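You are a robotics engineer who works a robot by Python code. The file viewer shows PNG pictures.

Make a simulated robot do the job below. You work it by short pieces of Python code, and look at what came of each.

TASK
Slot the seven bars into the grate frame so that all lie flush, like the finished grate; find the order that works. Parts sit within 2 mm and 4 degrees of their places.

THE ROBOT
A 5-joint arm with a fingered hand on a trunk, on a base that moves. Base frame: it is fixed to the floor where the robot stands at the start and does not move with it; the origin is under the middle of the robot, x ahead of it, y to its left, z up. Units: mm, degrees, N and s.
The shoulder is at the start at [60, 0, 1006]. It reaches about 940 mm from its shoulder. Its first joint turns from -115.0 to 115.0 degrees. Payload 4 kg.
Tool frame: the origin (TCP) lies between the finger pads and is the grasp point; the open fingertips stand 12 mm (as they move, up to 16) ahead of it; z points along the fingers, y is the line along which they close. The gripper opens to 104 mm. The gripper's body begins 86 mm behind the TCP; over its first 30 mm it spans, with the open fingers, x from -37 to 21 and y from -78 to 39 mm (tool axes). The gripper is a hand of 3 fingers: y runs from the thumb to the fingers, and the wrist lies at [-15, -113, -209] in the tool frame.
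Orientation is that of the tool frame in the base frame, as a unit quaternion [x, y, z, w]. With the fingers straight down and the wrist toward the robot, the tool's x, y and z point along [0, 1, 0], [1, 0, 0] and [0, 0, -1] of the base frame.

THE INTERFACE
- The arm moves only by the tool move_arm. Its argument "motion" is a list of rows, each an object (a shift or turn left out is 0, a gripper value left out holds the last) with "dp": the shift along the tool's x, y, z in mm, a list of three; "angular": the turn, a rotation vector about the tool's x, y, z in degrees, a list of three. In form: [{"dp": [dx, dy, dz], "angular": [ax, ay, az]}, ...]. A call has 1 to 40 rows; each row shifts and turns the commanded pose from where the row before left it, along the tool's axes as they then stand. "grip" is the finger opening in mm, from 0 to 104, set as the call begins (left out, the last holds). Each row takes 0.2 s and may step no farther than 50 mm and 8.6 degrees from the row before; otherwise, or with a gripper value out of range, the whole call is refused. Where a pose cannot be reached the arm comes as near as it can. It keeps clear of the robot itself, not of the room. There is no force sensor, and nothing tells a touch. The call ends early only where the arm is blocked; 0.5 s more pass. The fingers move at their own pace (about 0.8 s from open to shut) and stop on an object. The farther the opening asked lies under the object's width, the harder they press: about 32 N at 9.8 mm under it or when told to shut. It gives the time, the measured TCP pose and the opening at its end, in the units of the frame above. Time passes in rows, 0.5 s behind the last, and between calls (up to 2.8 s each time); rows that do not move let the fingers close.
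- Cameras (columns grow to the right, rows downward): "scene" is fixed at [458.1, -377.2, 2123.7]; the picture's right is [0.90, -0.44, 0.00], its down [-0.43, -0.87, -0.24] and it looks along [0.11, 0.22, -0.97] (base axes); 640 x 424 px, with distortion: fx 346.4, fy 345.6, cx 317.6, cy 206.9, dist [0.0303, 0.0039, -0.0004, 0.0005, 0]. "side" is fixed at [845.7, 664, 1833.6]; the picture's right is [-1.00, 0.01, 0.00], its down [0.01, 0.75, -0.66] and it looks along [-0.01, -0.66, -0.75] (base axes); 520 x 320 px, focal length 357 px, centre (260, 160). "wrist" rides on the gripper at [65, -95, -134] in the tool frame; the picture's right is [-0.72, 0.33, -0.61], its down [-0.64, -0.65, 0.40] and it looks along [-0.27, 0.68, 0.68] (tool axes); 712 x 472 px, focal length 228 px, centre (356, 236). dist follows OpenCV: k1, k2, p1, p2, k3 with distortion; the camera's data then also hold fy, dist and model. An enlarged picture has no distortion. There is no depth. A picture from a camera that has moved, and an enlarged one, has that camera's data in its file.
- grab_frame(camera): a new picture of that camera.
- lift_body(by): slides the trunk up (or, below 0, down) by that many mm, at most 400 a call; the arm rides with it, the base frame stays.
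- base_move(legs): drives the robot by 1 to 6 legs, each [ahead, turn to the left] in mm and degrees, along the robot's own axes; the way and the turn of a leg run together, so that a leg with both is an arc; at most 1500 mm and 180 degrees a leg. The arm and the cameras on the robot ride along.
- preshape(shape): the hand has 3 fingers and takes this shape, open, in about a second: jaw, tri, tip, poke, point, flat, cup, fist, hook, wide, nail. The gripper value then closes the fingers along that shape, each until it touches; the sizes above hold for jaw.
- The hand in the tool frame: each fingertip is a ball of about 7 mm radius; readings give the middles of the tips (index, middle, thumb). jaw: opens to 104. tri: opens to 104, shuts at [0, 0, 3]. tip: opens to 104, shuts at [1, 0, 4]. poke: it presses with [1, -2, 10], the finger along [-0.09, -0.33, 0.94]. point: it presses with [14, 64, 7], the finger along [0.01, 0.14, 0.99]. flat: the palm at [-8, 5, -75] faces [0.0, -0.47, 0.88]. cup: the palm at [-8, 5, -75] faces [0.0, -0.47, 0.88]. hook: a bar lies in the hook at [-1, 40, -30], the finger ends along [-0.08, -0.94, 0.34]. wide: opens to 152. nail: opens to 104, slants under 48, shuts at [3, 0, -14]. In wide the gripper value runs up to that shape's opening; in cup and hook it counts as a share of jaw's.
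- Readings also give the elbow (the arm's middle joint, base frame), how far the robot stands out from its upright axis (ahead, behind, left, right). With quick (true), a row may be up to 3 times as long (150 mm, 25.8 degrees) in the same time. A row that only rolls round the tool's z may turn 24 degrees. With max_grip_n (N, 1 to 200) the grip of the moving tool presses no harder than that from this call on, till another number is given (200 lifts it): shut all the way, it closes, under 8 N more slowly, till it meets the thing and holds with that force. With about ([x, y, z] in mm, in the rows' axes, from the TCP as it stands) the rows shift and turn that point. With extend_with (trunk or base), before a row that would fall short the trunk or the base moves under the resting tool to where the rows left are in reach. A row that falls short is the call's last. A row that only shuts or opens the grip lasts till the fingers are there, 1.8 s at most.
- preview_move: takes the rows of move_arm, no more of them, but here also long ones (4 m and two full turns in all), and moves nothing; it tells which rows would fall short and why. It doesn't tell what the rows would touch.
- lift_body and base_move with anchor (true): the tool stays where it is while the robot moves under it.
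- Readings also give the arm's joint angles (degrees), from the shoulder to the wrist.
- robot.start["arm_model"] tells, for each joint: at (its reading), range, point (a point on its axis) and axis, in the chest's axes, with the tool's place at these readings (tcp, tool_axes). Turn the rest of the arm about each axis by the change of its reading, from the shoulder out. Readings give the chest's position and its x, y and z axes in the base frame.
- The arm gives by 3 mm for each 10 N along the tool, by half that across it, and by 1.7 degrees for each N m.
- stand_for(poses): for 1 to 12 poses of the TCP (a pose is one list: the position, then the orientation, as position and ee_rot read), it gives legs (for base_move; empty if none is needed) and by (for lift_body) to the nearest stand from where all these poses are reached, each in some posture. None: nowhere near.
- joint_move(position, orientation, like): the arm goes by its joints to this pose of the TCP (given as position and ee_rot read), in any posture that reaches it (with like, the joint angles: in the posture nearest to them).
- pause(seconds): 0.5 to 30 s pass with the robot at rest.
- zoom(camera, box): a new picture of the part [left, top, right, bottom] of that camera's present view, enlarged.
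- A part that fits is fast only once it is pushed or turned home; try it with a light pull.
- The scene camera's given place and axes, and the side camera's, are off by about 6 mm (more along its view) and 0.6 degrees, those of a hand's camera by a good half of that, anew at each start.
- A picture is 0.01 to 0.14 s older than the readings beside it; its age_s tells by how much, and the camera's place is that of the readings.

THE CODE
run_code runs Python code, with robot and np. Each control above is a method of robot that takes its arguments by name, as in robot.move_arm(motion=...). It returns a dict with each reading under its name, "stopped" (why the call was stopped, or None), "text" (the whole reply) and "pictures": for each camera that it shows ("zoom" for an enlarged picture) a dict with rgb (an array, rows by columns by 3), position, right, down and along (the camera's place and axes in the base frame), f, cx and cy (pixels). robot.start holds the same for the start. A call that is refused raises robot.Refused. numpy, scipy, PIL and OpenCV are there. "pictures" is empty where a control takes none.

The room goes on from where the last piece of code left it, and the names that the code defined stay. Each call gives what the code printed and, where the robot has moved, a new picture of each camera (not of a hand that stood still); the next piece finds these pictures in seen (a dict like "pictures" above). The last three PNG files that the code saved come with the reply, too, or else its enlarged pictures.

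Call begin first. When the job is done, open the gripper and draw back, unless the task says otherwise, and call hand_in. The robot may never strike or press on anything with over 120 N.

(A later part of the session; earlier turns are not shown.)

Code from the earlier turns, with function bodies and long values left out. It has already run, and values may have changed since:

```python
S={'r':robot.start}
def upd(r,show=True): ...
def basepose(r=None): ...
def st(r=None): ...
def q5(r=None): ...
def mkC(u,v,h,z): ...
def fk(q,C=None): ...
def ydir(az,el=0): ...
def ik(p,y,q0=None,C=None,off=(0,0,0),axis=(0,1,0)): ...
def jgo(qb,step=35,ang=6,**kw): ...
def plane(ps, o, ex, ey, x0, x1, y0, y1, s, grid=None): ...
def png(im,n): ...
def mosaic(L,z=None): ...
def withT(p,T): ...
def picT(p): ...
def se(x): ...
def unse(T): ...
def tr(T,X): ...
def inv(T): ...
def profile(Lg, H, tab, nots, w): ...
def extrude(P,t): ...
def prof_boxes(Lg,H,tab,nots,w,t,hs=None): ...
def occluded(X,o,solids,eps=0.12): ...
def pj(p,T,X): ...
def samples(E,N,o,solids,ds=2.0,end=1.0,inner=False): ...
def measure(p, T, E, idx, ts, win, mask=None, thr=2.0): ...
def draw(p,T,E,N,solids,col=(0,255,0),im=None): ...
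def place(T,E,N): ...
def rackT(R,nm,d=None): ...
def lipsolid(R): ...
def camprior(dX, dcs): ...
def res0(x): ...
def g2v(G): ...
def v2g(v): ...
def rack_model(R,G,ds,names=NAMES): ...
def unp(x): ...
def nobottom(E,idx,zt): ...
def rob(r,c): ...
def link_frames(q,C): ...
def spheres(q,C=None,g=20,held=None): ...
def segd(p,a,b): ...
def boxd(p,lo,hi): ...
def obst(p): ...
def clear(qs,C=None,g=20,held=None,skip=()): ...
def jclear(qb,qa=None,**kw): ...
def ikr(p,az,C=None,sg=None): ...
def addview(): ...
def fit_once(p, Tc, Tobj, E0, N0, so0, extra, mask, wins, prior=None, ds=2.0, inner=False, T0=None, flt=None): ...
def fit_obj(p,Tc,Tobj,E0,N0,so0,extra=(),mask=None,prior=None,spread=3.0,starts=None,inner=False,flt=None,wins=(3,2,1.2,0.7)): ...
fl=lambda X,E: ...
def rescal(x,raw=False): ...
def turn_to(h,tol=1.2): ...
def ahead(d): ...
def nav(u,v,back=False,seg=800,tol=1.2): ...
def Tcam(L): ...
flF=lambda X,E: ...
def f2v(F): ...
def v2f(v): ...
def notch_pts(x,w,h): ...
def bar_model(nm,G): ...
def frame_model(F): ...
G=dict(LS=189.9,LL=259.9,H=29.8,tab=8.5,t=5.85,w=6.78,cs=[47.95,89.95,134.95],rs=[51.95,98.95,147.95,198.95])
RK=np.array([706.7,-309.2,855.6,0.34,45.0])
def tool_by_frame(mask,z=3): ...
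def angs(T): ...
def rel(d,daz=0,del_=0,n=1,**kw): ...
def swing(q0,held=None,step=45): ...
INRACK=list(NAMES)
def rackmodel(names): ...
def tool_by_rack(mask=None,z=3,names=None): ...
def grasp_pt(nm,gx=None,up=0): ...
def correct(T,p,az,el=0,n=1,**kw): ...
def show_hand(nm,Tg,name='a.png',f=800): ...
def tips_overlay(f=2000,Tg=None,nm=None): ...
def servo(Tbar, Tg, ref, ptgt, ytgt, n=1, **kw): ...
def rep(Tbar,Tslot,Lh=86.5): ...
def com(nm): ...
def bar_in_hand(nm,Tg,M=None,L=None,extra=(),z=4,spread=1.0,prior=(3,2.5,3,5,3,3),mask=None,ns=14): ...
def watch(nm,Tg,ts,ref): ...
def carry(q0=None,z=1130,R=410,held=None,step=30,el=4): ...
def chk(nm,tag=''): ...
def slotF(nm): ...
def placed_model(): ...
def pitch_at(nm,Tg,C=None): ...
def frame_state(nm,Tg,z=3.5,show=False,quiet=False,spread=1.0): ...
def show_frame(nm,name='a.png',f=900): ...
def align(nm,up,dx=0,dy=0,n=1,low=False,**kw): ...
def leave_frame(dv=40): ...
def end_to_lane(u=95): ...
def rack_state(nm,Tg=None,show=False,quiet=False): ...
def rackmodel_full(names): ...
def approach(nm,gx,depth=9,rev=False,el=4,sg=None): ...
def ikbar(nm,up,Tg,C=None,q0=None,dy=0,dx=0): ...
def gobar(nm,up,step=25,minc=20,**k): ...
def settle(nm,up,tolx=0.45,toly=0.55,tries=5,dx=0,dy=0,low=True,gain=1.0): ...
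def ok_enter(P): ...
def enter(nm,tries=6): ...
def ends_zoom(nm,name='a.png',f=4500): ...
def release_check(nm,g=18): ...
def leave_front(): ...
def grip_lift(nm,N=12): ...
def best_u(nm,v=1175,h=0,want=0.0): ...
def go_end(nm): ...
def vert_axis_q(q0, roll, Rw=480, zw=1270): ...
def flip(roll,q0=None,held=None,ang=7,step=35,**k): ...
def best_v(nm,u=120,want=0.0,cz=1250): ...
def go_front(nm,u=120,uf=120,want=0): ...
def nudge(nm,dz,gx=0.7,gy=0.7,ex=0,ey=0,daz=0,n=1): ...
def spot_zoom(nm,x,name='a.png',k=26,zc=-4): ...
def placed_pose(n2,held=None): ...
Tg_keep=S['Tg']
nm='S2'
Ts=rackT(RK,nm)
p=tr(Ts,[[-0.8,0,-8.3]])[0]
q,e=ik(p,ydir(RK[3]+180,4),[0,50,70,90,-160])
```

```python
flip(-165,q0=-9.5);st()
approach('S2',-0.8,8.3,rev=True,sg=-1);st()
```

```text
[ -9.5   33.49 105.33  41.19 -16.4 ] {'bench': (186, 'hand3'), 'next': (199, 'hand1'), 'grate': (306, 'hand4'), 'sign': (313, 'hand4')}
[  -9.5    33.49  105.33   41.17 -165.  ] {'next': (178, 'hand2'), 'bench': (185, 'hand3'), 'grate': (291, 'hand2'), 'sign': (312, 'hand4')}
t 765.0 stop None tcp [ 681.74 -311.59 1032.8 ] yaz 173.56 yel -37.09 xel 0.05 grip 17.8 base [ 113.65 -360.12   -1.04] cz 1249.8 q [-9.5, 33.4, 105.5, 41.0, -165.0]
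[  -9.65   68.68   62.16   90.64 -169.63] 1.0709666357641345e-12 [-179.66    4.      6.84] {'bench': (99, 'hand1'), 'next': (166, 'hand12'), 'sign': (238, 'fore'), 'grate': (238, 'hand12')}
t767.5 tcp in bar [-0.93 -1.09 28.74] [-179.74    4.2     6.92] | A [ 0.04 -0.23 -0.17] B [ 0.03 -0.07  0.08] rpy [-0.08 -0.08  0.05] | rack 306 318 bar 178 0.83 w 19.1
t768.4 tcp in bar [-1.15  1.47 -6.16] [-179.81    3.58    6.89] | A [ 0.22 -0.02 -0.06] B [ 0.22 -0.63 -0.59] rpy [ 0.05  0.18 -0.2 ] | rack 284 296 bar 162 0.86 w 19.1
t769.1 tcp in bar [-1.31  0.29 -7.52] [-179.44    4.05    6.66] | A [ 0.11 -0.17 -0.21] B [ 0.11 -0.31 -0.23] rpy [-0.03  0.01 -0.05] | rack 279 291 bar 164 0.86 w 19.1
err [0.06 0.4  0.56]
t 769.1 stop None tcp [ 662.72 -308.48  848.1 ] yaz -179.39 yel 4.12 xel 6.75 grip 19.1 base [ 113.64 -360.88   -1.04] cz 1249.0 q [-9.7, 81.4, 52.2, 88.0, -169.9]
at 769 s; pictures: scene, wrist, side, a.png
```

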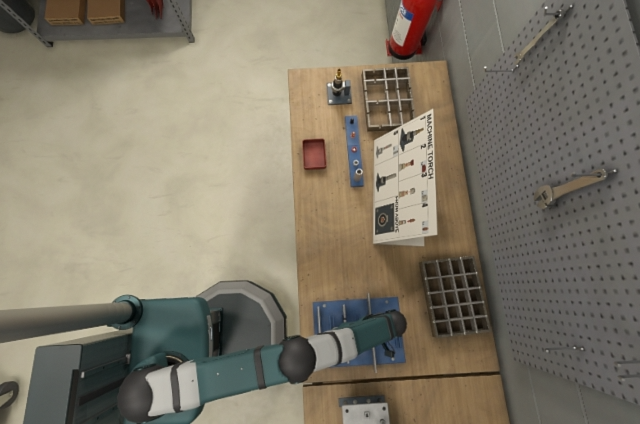

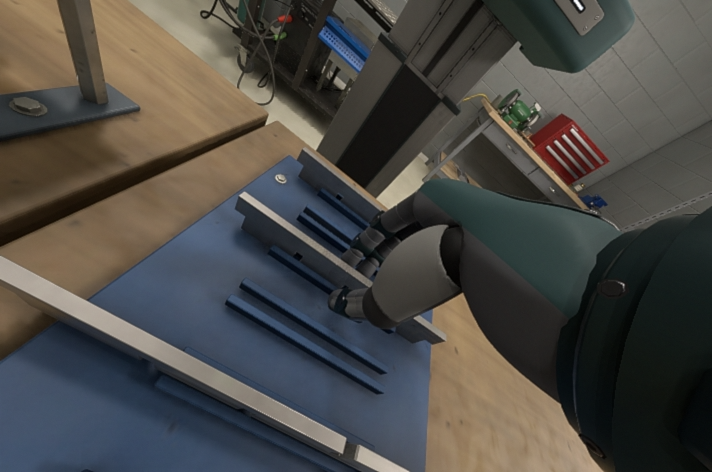

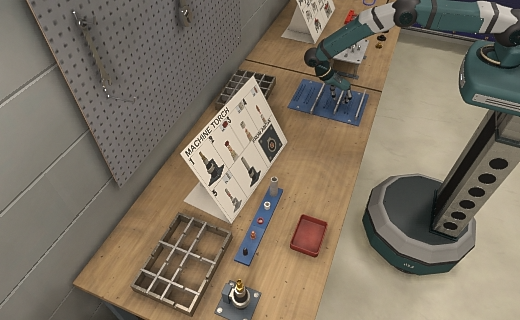

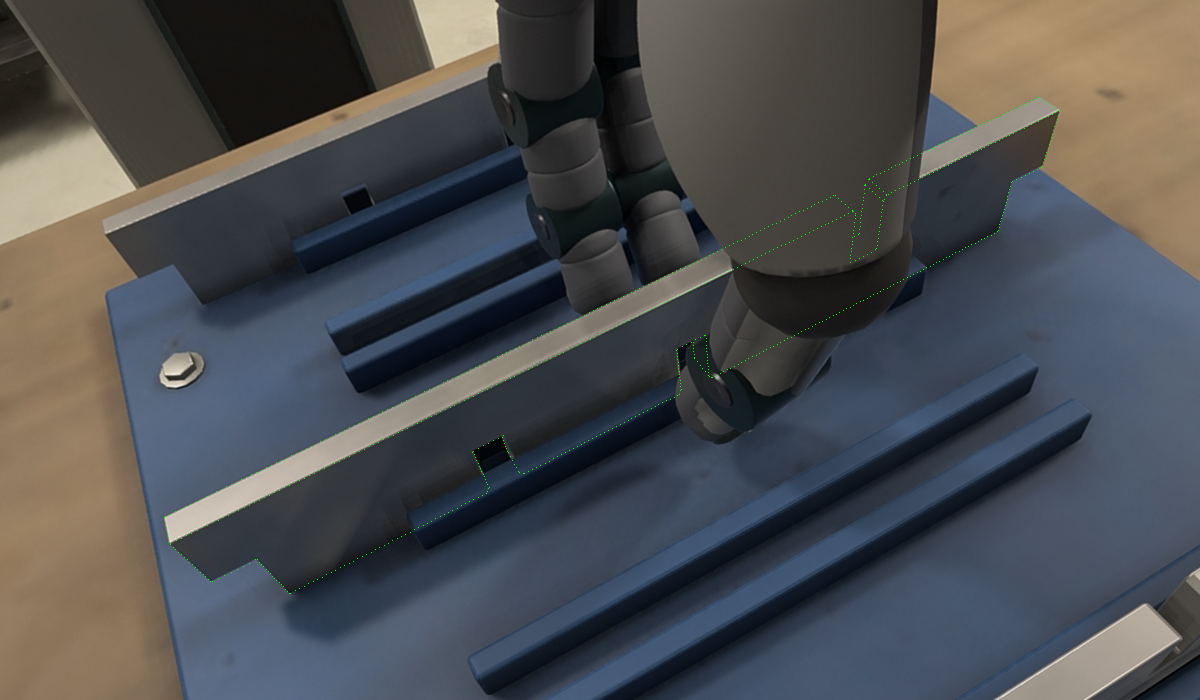

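```python
rel([0,-0.5,-0.8]);rack_state('S2',S['Tg']);print(grip_lift('S2'));show_hand('S2',S['Tg'],f=900)
```

```text
t769.6 tcp in bar [-0.63  0.55 -8.34] [-179.5     3.99    6.62] | A [0.23 0.01 0.02] B [ 0.23 -0.65 -0.59] rpy [ 0.07  0.2  -0.22] | rack 278 291 bar 164 0.87 w 19.1
t771.8 tcp in bar [-0.61  0.05 -8.72] [-179.45    4.14    6.58] | A [ 0.55 -1.27 -0.05] B [0.54 0.04 0.3 ] rpy [ 0.52 -0.11  0.43] | rack 275 288 bar 169 0.89 w 1.6
[[6.2, 6.8, 2.7], [-11.7, 10.4, 5.1], [-0.6, -7.5, 3.1]]
t772.7 tcp in bar [-0.44 -0.19 -8.94] [-179.49    4.      6.58] | A [ 0.63 -1.39  4.29] B [0.59 0.5  7.02] rpy [ 1.14 -0.9   0.64] | rack 279 290 bar 181 0.9 w 1.2
t773.5 tcp in bar [-0.64 -0.03 -8.69] [-179.41    4.02    6.68] | A [-0.68 -2.19 14.39] B [-0.71  0.17 16.78] rpy [ 1.25 -0.78  0.79] | rack 280 293 bar 214 0.88 w 1.2
True
at 773 s; pictures: scene, wrist, side, a.png
```

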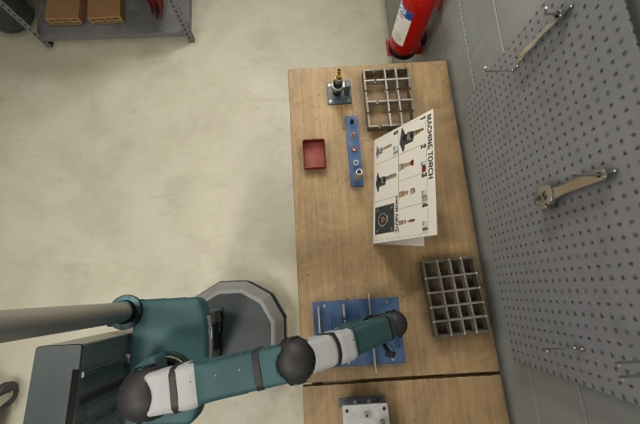

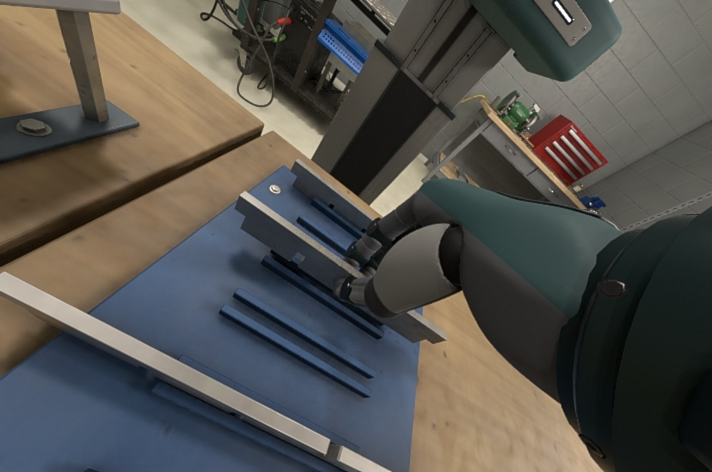

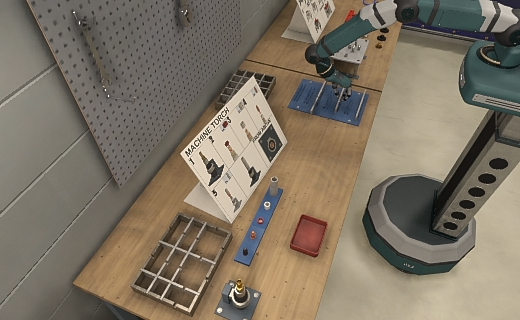

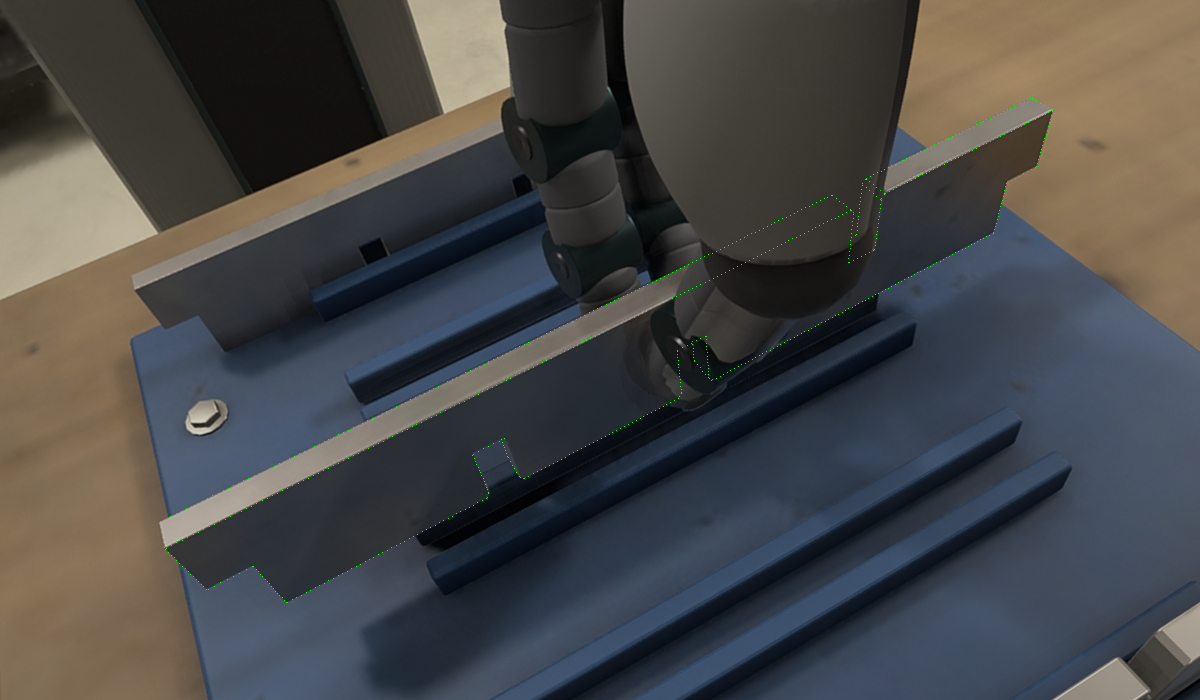

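```python
INRACK.remove('S2');rel([0,0,70],n=5);chk('S2','up')
q0=q5()[0]
for q in (vert_axis_q(q0,q5()[4],Rw=480,zw=1280),vert_axis_q(q0,10,Rw=480,zw=1280)):
    c=jclear(q,held=95);print(q,c);assert min(v[0] for v in c.values())>30
    jgo(q,ang=5,step=25,show=False);chk('S2','roll')
carry(0,held=95);chk('S2','carry');st()
```

```text
up 775.0 hold [-0.16  0.15  0.12  0.28 -0.63  0.5 ] 0.87 1.2
[  -9.7    32.22  105.2    42.54 -169.9 ] {'bench': (68, 'bar'), 'next': (76, 'bar'), 'grate': (235, 'hand12'), 'sign': (237, 'fore')}
roll 777.6 hold [-0.26  0.67 -0.12 -1.36 -1.12  2.05] 0.95 0.3
[ -9.7   32.22 105.2   42.56  10.  ] {'next': (113, 'bar'), 'bench': (191, 'bar'), 'grate': (241, 'bar'), 'sign': (253, 'bar')}
roll 786.5 hold [-0.61  0.57 -0.22 -1.28 -0.97  1.09] 0.88 0.3
carry 788.6 hold [-0.93  0.65 -0.3  -0.66 -0.03  1.25] 0.85 0.0
t 788.6 stop None tcp [ 582.36 -347.47 1131.3 ] yaz -8.82 yel 4.20 xel 6.58 grip 0.0 base [ 114.3  -360.39   -1.04] cz 1248.8 q [-0.1, -0.9, 143.5, -4.3, 9.8]
at 789 s; pictures: scene, wrist, side, 2110_zoom.png, 2111_zoom.png, 2112_zoom.png
```

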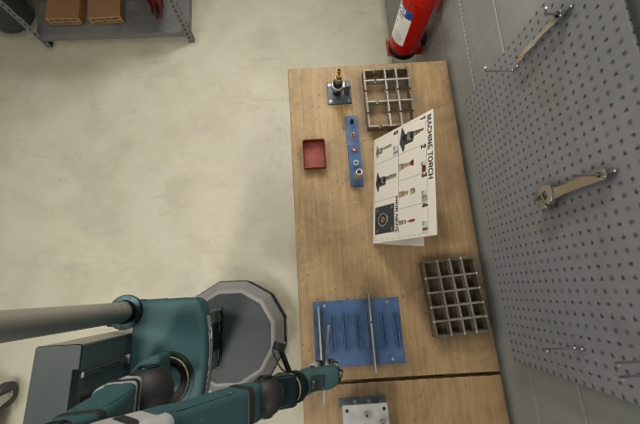

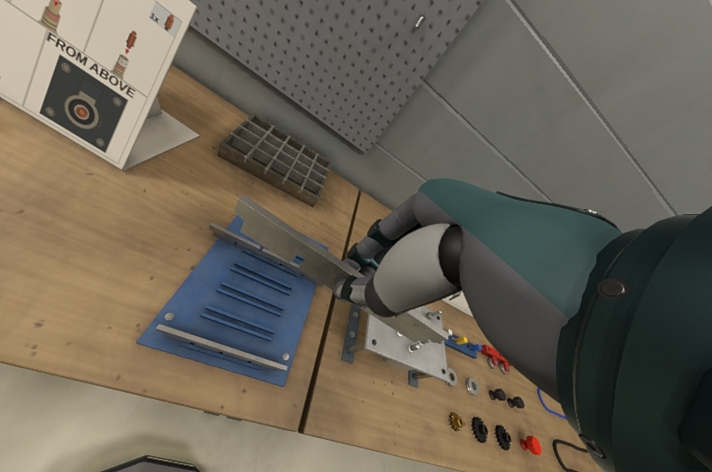

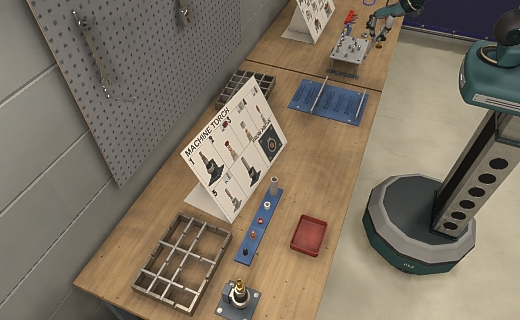

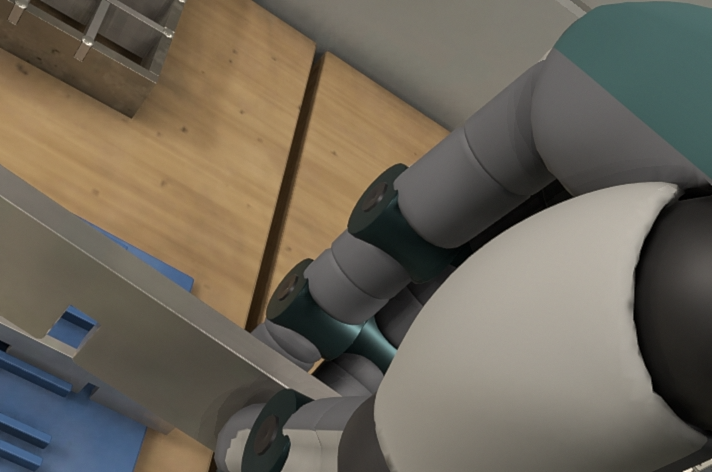

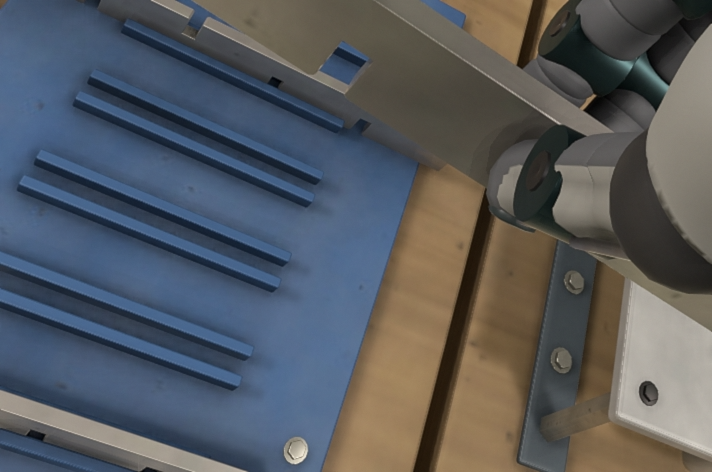

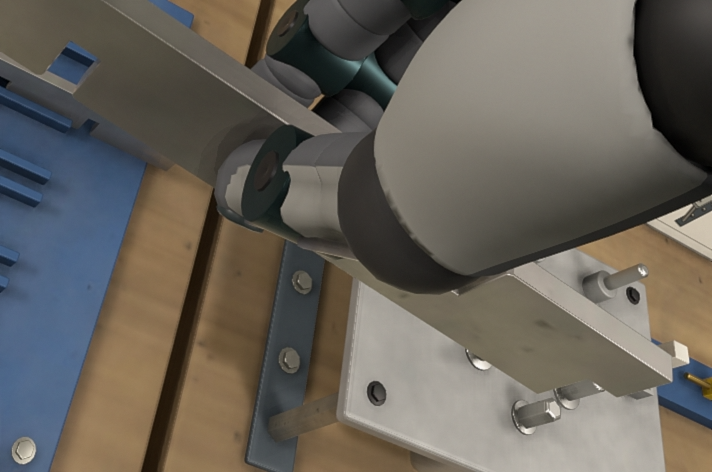

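```python
print(S['r']['fingertips'], inv(S['Tg'])[:3,3], tr(inv(S['Tg']),S['r']['fingertips']))
upd(robot.pause(seconds=3),False);chk('S2','rest');print(S['r']['fingertips'], inv(S['Tg'])[:3,3], tr(inv(S['Tg']),S['r']['fingertips']));show_hand('S2',S['Tg'],f=900)
```

```text
[[5.1, 6.9, 3.7], [-10.7, 7.9, 4.4], [-1.1, -8.0, 2.2]] [ 0.31 -0.51 -8.42] [[  5.61  -7.74 -11.04]
 [-10.04  -8.51 -13.43]
 [ -0.34   7.33 -11.29]]
rest 791.6 hold [-1.04  0.47 -0.42 -0.33 -0.97  2.59] 0.85 0.0
[[5.1, 6.9, 3.7], [-10.3, 7.5, 5.2], [-1.1, -8.0, 2.2]] [ 0.27 -0.38 -8.31] [[  5.35  -7.75 -10.97]
 [ -9.85  -7.86 -13.88]
 [ -0.24   7.45 -11.2 ]]
at 792 s; pictures: scene, wrist, side, a.png
```

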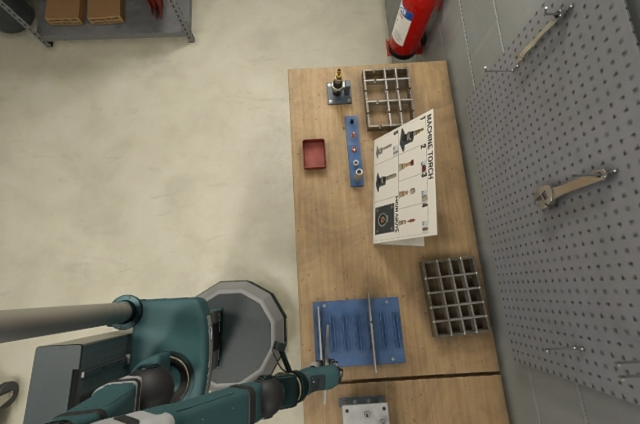

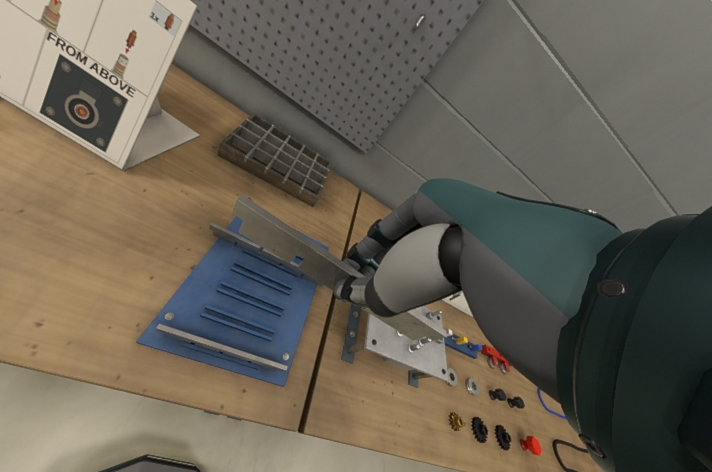

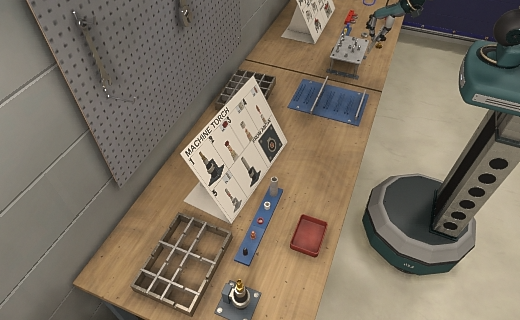

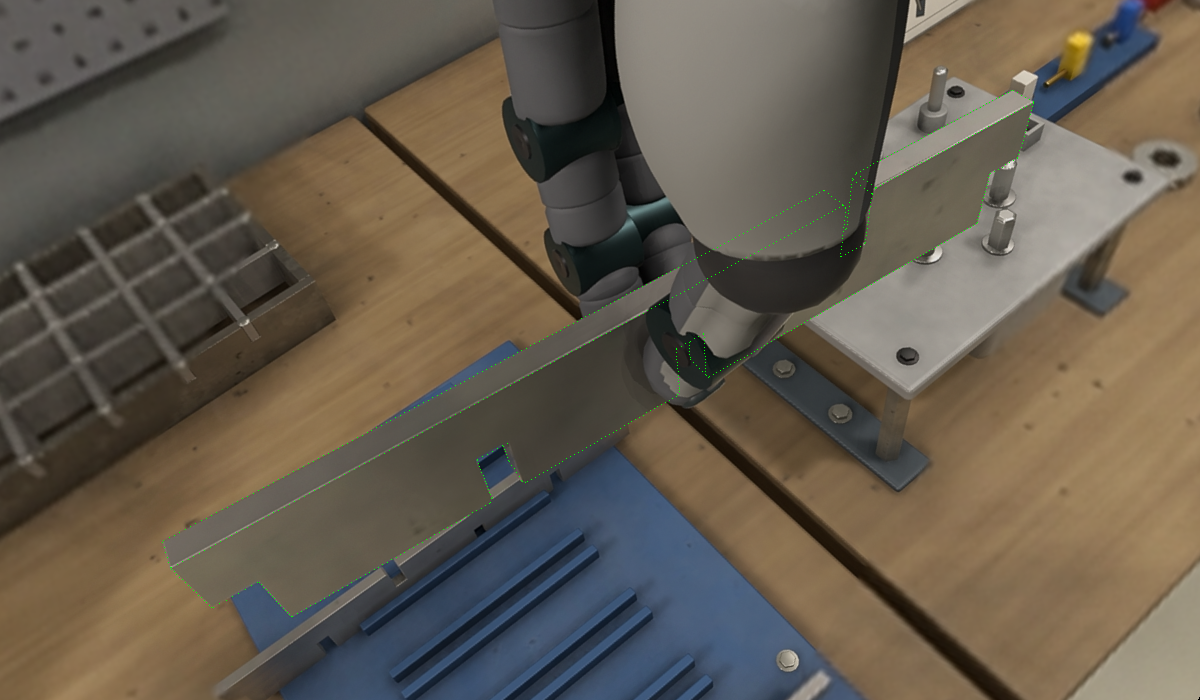

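```python
go_end('S2');print(pitch_at('S2',S['Tg']))
```

```text
at [112.79 382.8   89.86]
  at [ 100.51 1156.51   90.12]
corner 807.0 hold [-0.91  0.25 -0.35  0.17 -0.97  2.46] 0.91 0.0
swung 815.4 hold [-0.57 -0.35 -0.67  0.48 -0.65  2.41] 0.89 0.0
aim u 769.458548584412
  at [ 755.6  1157.99    0.33]
stand 819.3 hold [-0.6  -0.45 -0.64  0.81 -0.69  2.48] 0.9 0.0
t 819.3 stop None tcp [ 866.21  754.86 1131.6 ] yaz -93.40 yel 3.94 xel 6.33 grip 0.0 base [ 755.6  1157.99    0.33] cz 1249.6 q [86.1, -0.9, 143.8, -4.3, 9.5]
best u 772.5823512158948
(np.float64(-1.263117506967414), 4.882206699423821e-13, array([ 84.39,  61.75,  92.24, -16.95,  10.42]))
at 819 s; pictures: scene, wrist, side, 2142_zoom.png, 2143_zoom.png, 2144_zoom.png
```

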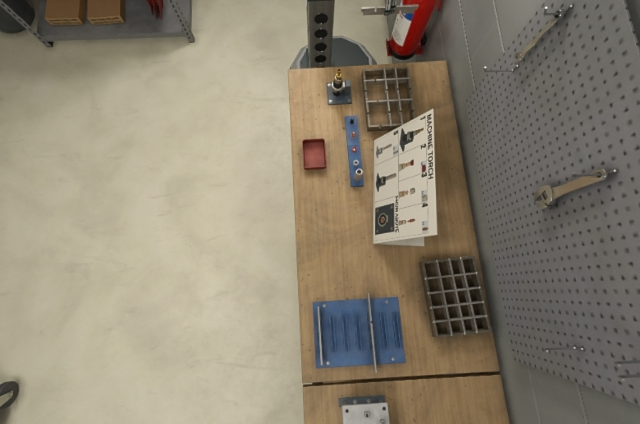

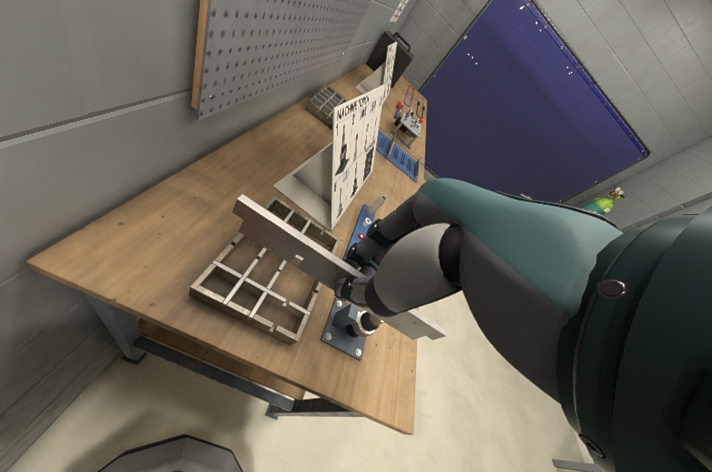

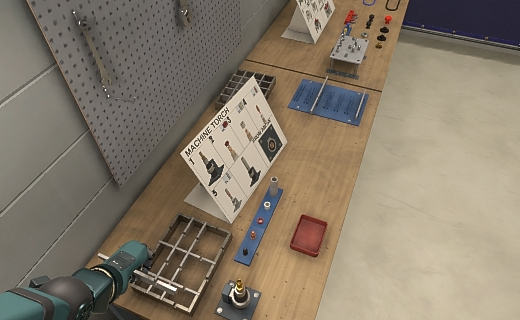

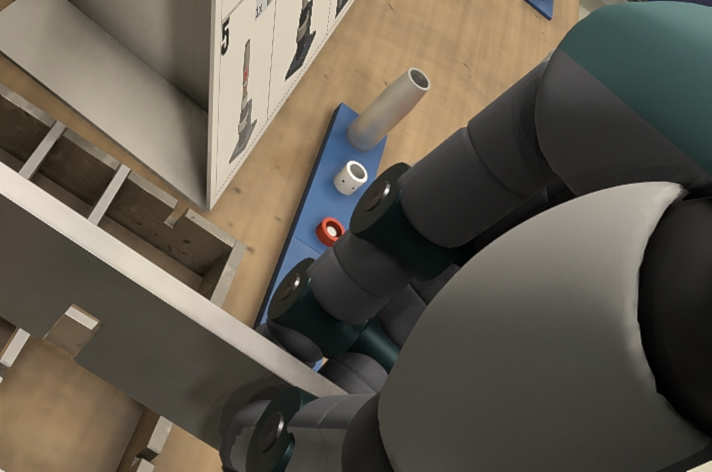

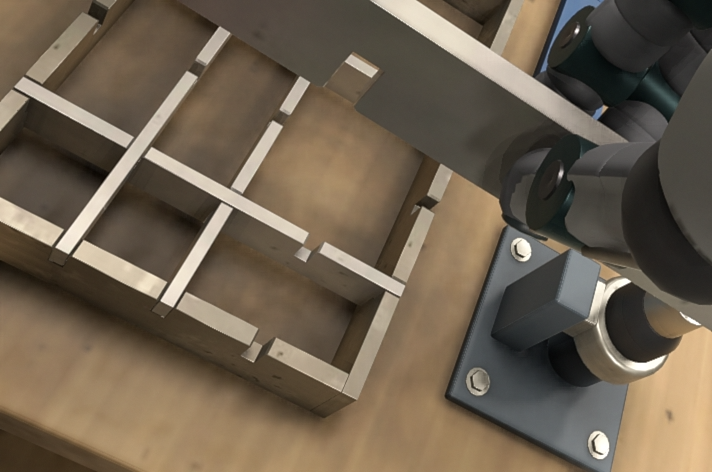

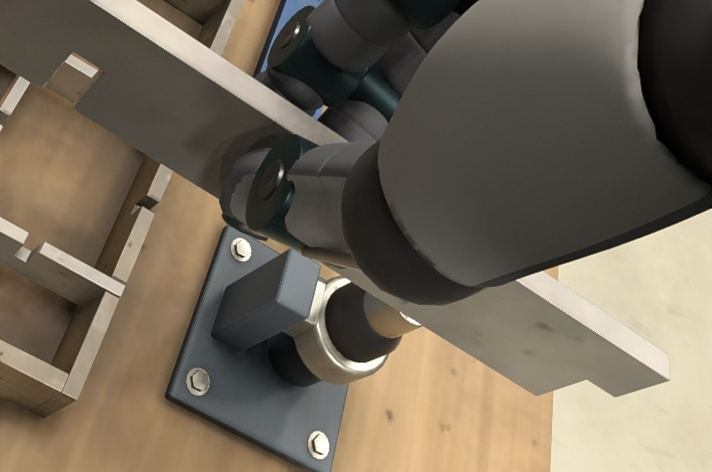

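```python
gobar('S2',220,dy=60);gobar('S2',130,dy=25)
upd(robot.move_arm(motion=[{}],max_grip_n=8),False);chk('S2','8N')
gobar('S2',65,step=20,minc=15,dy=5);frame_state('S2',S['Tg'],show=True);print(S['r']['fingertips'])
```

```text
220 [ 83.88  29.98 112.89  -5.87  11.12] 0.0 {'torch': (114, 'bar'), 'sign': (132, 'hand3'), 'parts': (156, 'bar'), 'wall': (172, 'bar')}
130 [ 84.16  45.34 103.88 -12.19  10.72] 0.0 {'parts': (67, 'bar'), 'sign': (81, 'hand3'), 'torch': (83, 'bar'), 'wall': (101, 'bar')}
8N 823.4 hold [-0.59 -0.11 -0.92  0.59 -0.28  5.65] 0.92 0.0
65 [ 84.6   56.18  96.2  -15.28  14.44] 0.0 {'parts': (25, 'bar'), 'bench': (48, 'bar'), 'sign': (54, 'hand3'), 'torch': (81, 'bar')}
t824.8 A [-0.52  6.06 58.59] B [-1.14  7.59 73.16] rpy [ 0.82 -4.83  0.54] | frame 253 281 bar 196 0.86 | tool [-95.77   4.65   9.67] w 2.0
[[6.3, 6.2, 3.0], [-10.5, 9.2, 4.2], [-1.4, -6.9, 2.1]]
at 825 s; pictures: scene, wrist, side, a.png
```

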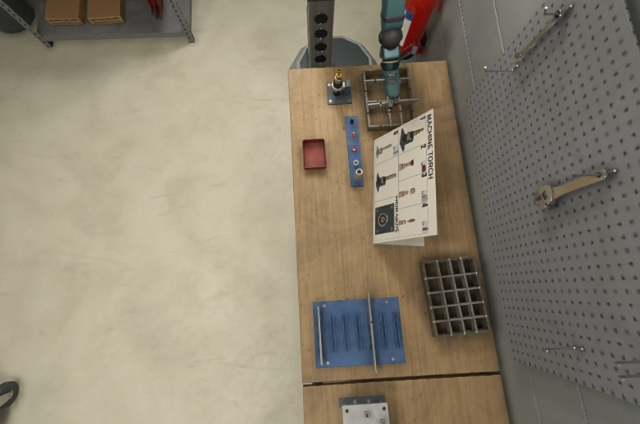

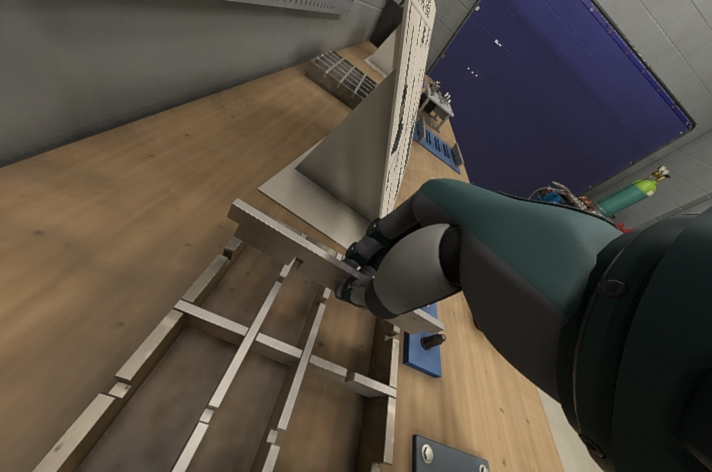

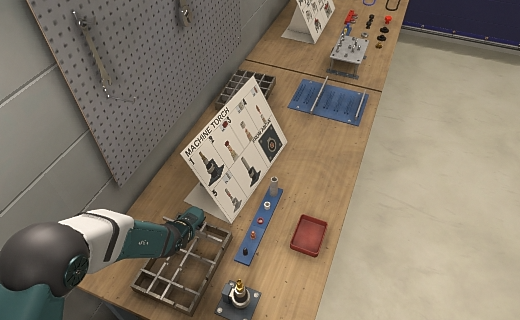

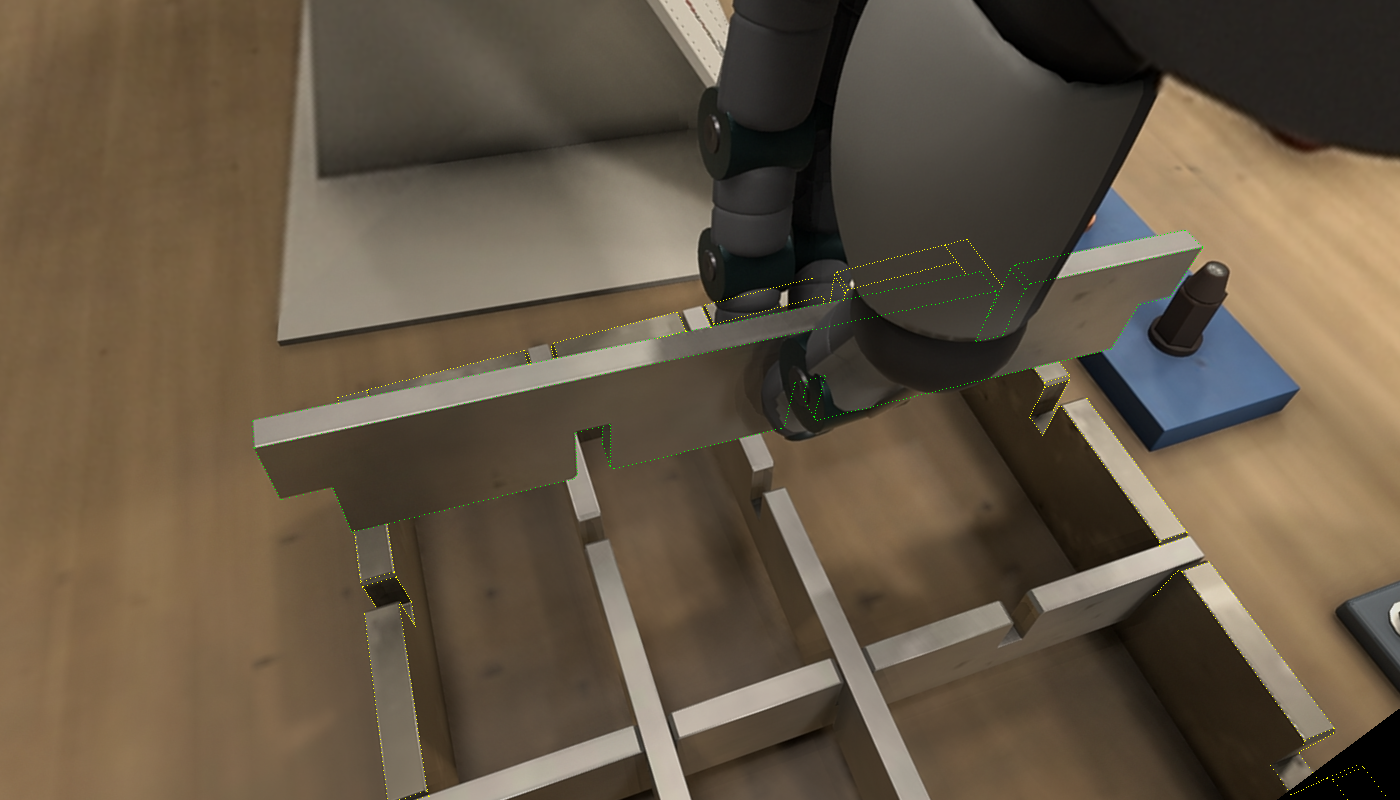

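```python
print(S['r']['text'][:1500]); print(G)
b=basepose()
for du in [0,20,30,40]:
    C=mkC(b[0]+du,b[1],b[2],1250);p,e,q=pitch_at('S2',S['Tg'],C);print(du,p,clear([q],C))
```

```text
clock: 824.8
position: [1034.3, 131.9, 916.9]
ee_rot: [0.965, -0.245, 0.071, 0.06]
grip_width: 2.0
shape: jaw
fingertips: [[6.3, 6.2, 3.0], [-10.5, 9.2, 4.2], [-1.4, -6.9, 2.1]]
joint angles: [84.6, 56.1, 0.0, 96.2, 0.0, -15.1, 14.4]
elbow: [1111.7, 461.1, 1408.1]
joints allow a turn about the tool's z of: [0.0, 0.0]
trunk travel left (down, up): [-762.0, 228.0]
robot x, y, heading: [1146.8, 771.5, -22.5]
stands out: [286.0, 286.0, 326.0, 678.0]
chest position: [1147.8, 771.3, 1248.4]
chest axes: [[0.9227, -0.3854, 0.0], [0.3854, 0.9227, 0.0002], [-0.0001, -0.0002, 1.0]]
{'LS': 189.9, 'LL': 259.9, 'H': 29.8, 'tab': 8.5, 't': 5.85, 'w': 6.78, 'cs': [47.95, 89.95, 134.95], 'rs': [51.95, 98.95, 147.95, 198.95]}
0 -5.368772078267426 {'bench': (42, 'hand2'), 'sign': (47, 'hand4'), 'parts': (96, 'hand3'), 'torch': (100, 'hand10')}
20 -3.831725421688512 {'bench': (42, 'hand2'), 'sign': (47, 'hand4'), 'parts': (97, 'hand3'), 'torch': (104, 'hand10')}
30 -3.064401334256751 {'bench': (42, 'hand2'), 'sign': (47, 'hand4'), 'parts': (98, 'hand3'), 'torch': (106, 'hand10')}
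40 -2.297689968157362 {'bench': (42, 'hand2'), 'sign': (47, 'hand4'), 'parts': (99, 'hand3'), 'torch': (107, 'hand10')}
at 825 s; pictures: none, as the robot has not moved
```

```python
gobar('S2',100,dy=20,dx=-15);ahead(35);chk('S2','moved');st();print(pitch_at('S2',S['Tg']))
gobar('S2',60,step=20,minc=15,dy=3);frame_state('S2',S['Tg']);
```

```text
100 [ 85.82  49.76 102.33 -15.49  13.53] 0.0 {'parts': (24, 'bar'), 'bench': (48, 'bar'), 'sign': (55, 'hand3'), 'torch': (67, 'bar')}
moved 827.1 hold [-0.46 -0.2  -0.86  0.39 -1.76  4.68] 0.93 1.0
t 827.1 stop None tcp [919.57 539.06 951.5 ] yaz -96.20 yel 5.69 xel 9.15 grip 1.0 base [ 787.5  1158.6     0.42] cz 1249.6 q [86.0, 49.8, 102.1, -15.4, 13.3]
(np.float64(-1.7045893094616547), 9.342340821498704e-13, array([ 87.35,  61.45,  92.54, -16.42,   9.5 ]))
60 [ 87.33  56.89  95.51 -14.84   9.52] 0.0 {'parts': (24, 'bar'), 'bench': (48, 'bar'), 'sign': (51, 'hand4'), 'wall': (87, 'bar')}
t828.2 A [ 2.16  6.8  56.3 ] B [ 2.07  5.36 61.8 ] rpy [ 0.16 -1.82 -0.47] | frame 260 293 bar 192 0.84 | tool [-94.71   4.87   6.61] w 1.0
at 828 s; pictures: scene, wrist, side, 2181_zoom.png, 2182_zoom.png, 2183_zoom.png
```

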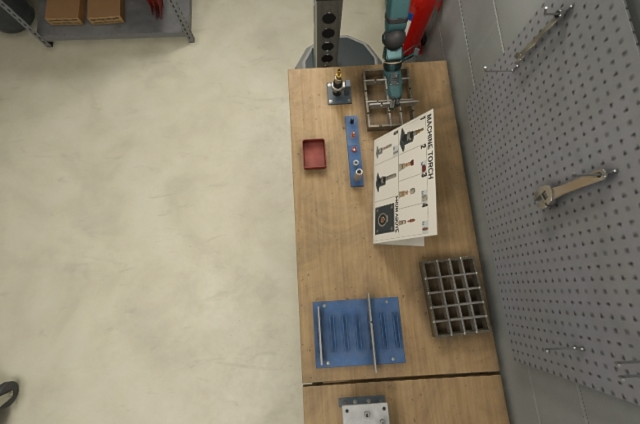

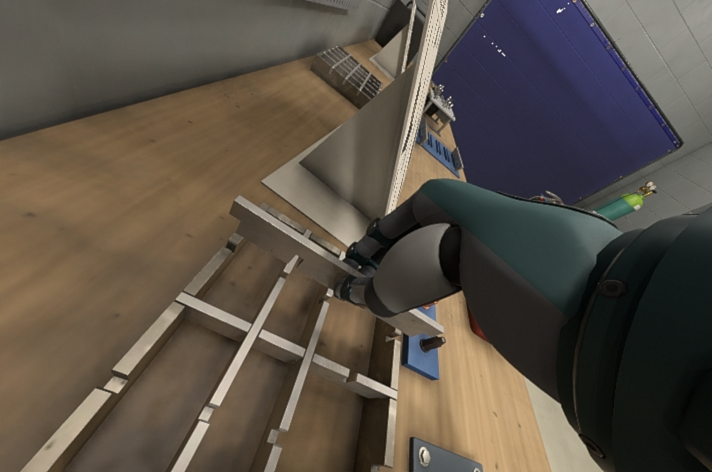

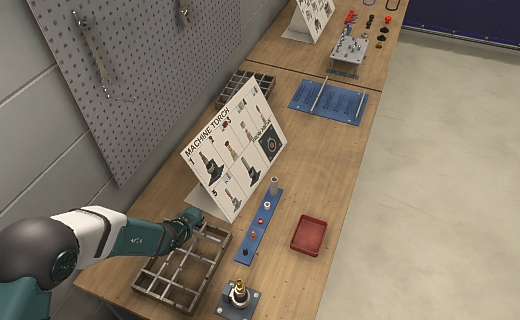

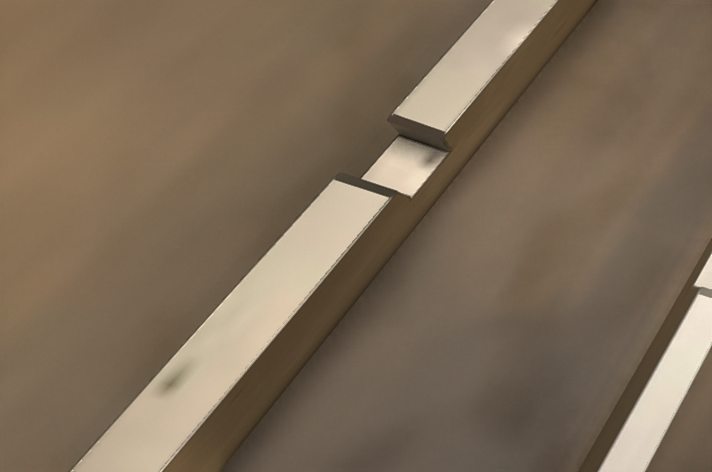

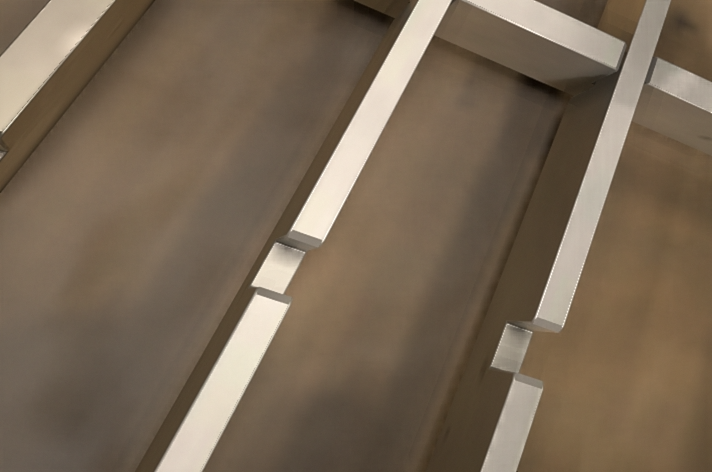

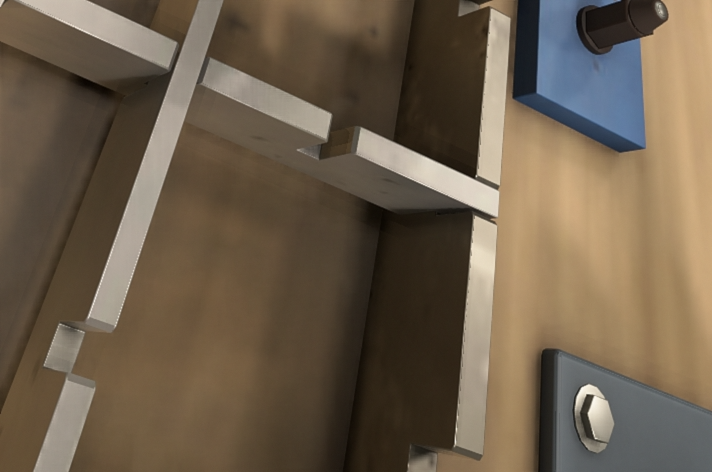

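```python
print(enter('S2'));show_frame('S2')
```

```text
t829.0 A [-0.19  0.56 30.03] B [-0.24  0.39 34.1 ] rpy [ 0.34 -1.35 -0.05] | frame 238 273 bar 190 0.83 | tool [-94.16   4.75   6.13] w 1.0
t829.8 A [ 0.22 -0.54 21.25] B [ 0.11 -1.05 27.42] rpy [-0.32 -2.04 -0.17] | frame 240 270 bar 195 0.85 | tool [-94.14   5.29   6.17] w 1.0
True
at 830 s; pictures: scene, wrist, side, a.png
```

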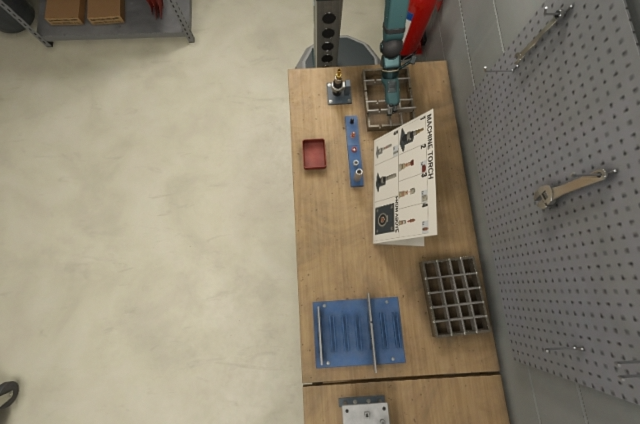

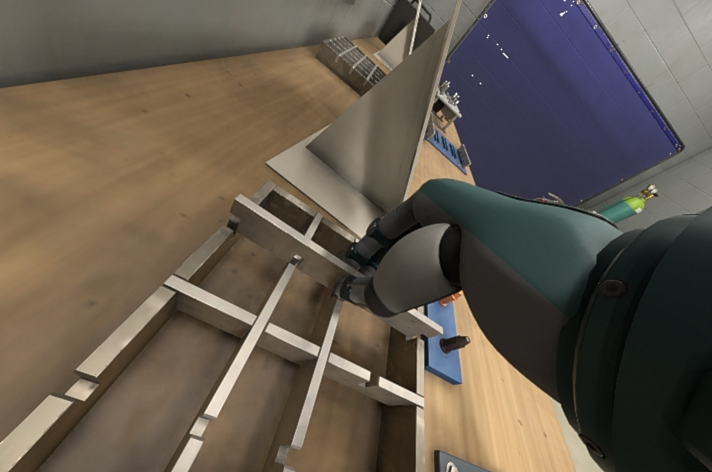

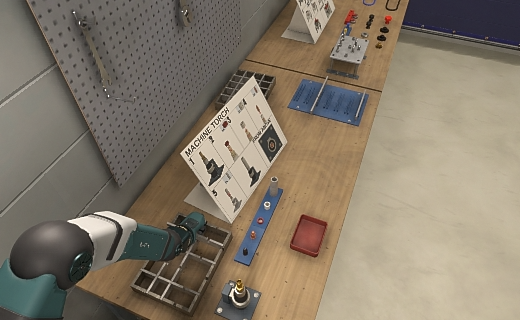

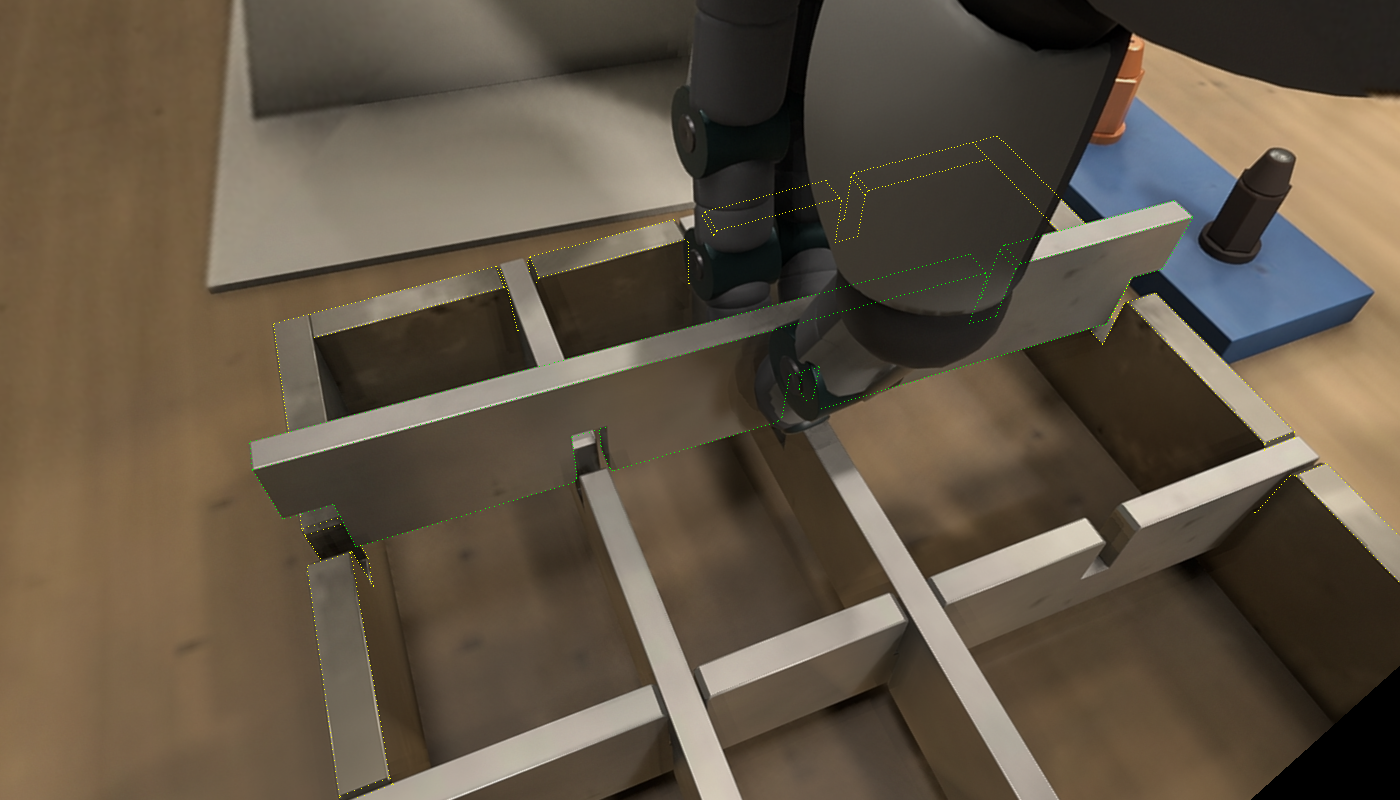

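```python
nudge('S2',-3.0,gx=0.7,gy=1.0);print(S['r']['fingertips'])
```

```text
t830.4 A [ 0.27 -0.75 18.96] B [ 0.17 -1.17 24.71] rpy [-0.19 -1.91 -0.14] | frame 232 265 bar 198 0.87 | tool [-94.14   5.26   6.16] w 1.0
   asked dz -3.0 got -2.5 tcp in bar [-0.52  0.27 -7.77]
[[6.5, 7.2, 3.9], [-10.5, 9.2, 4.2], [-0.1, -8.2, 3.0]]
at 830 s; pictures: scene, wrist, side, 2223_zoom.png, 2224_zoom.png, 2225_zoom.png
```

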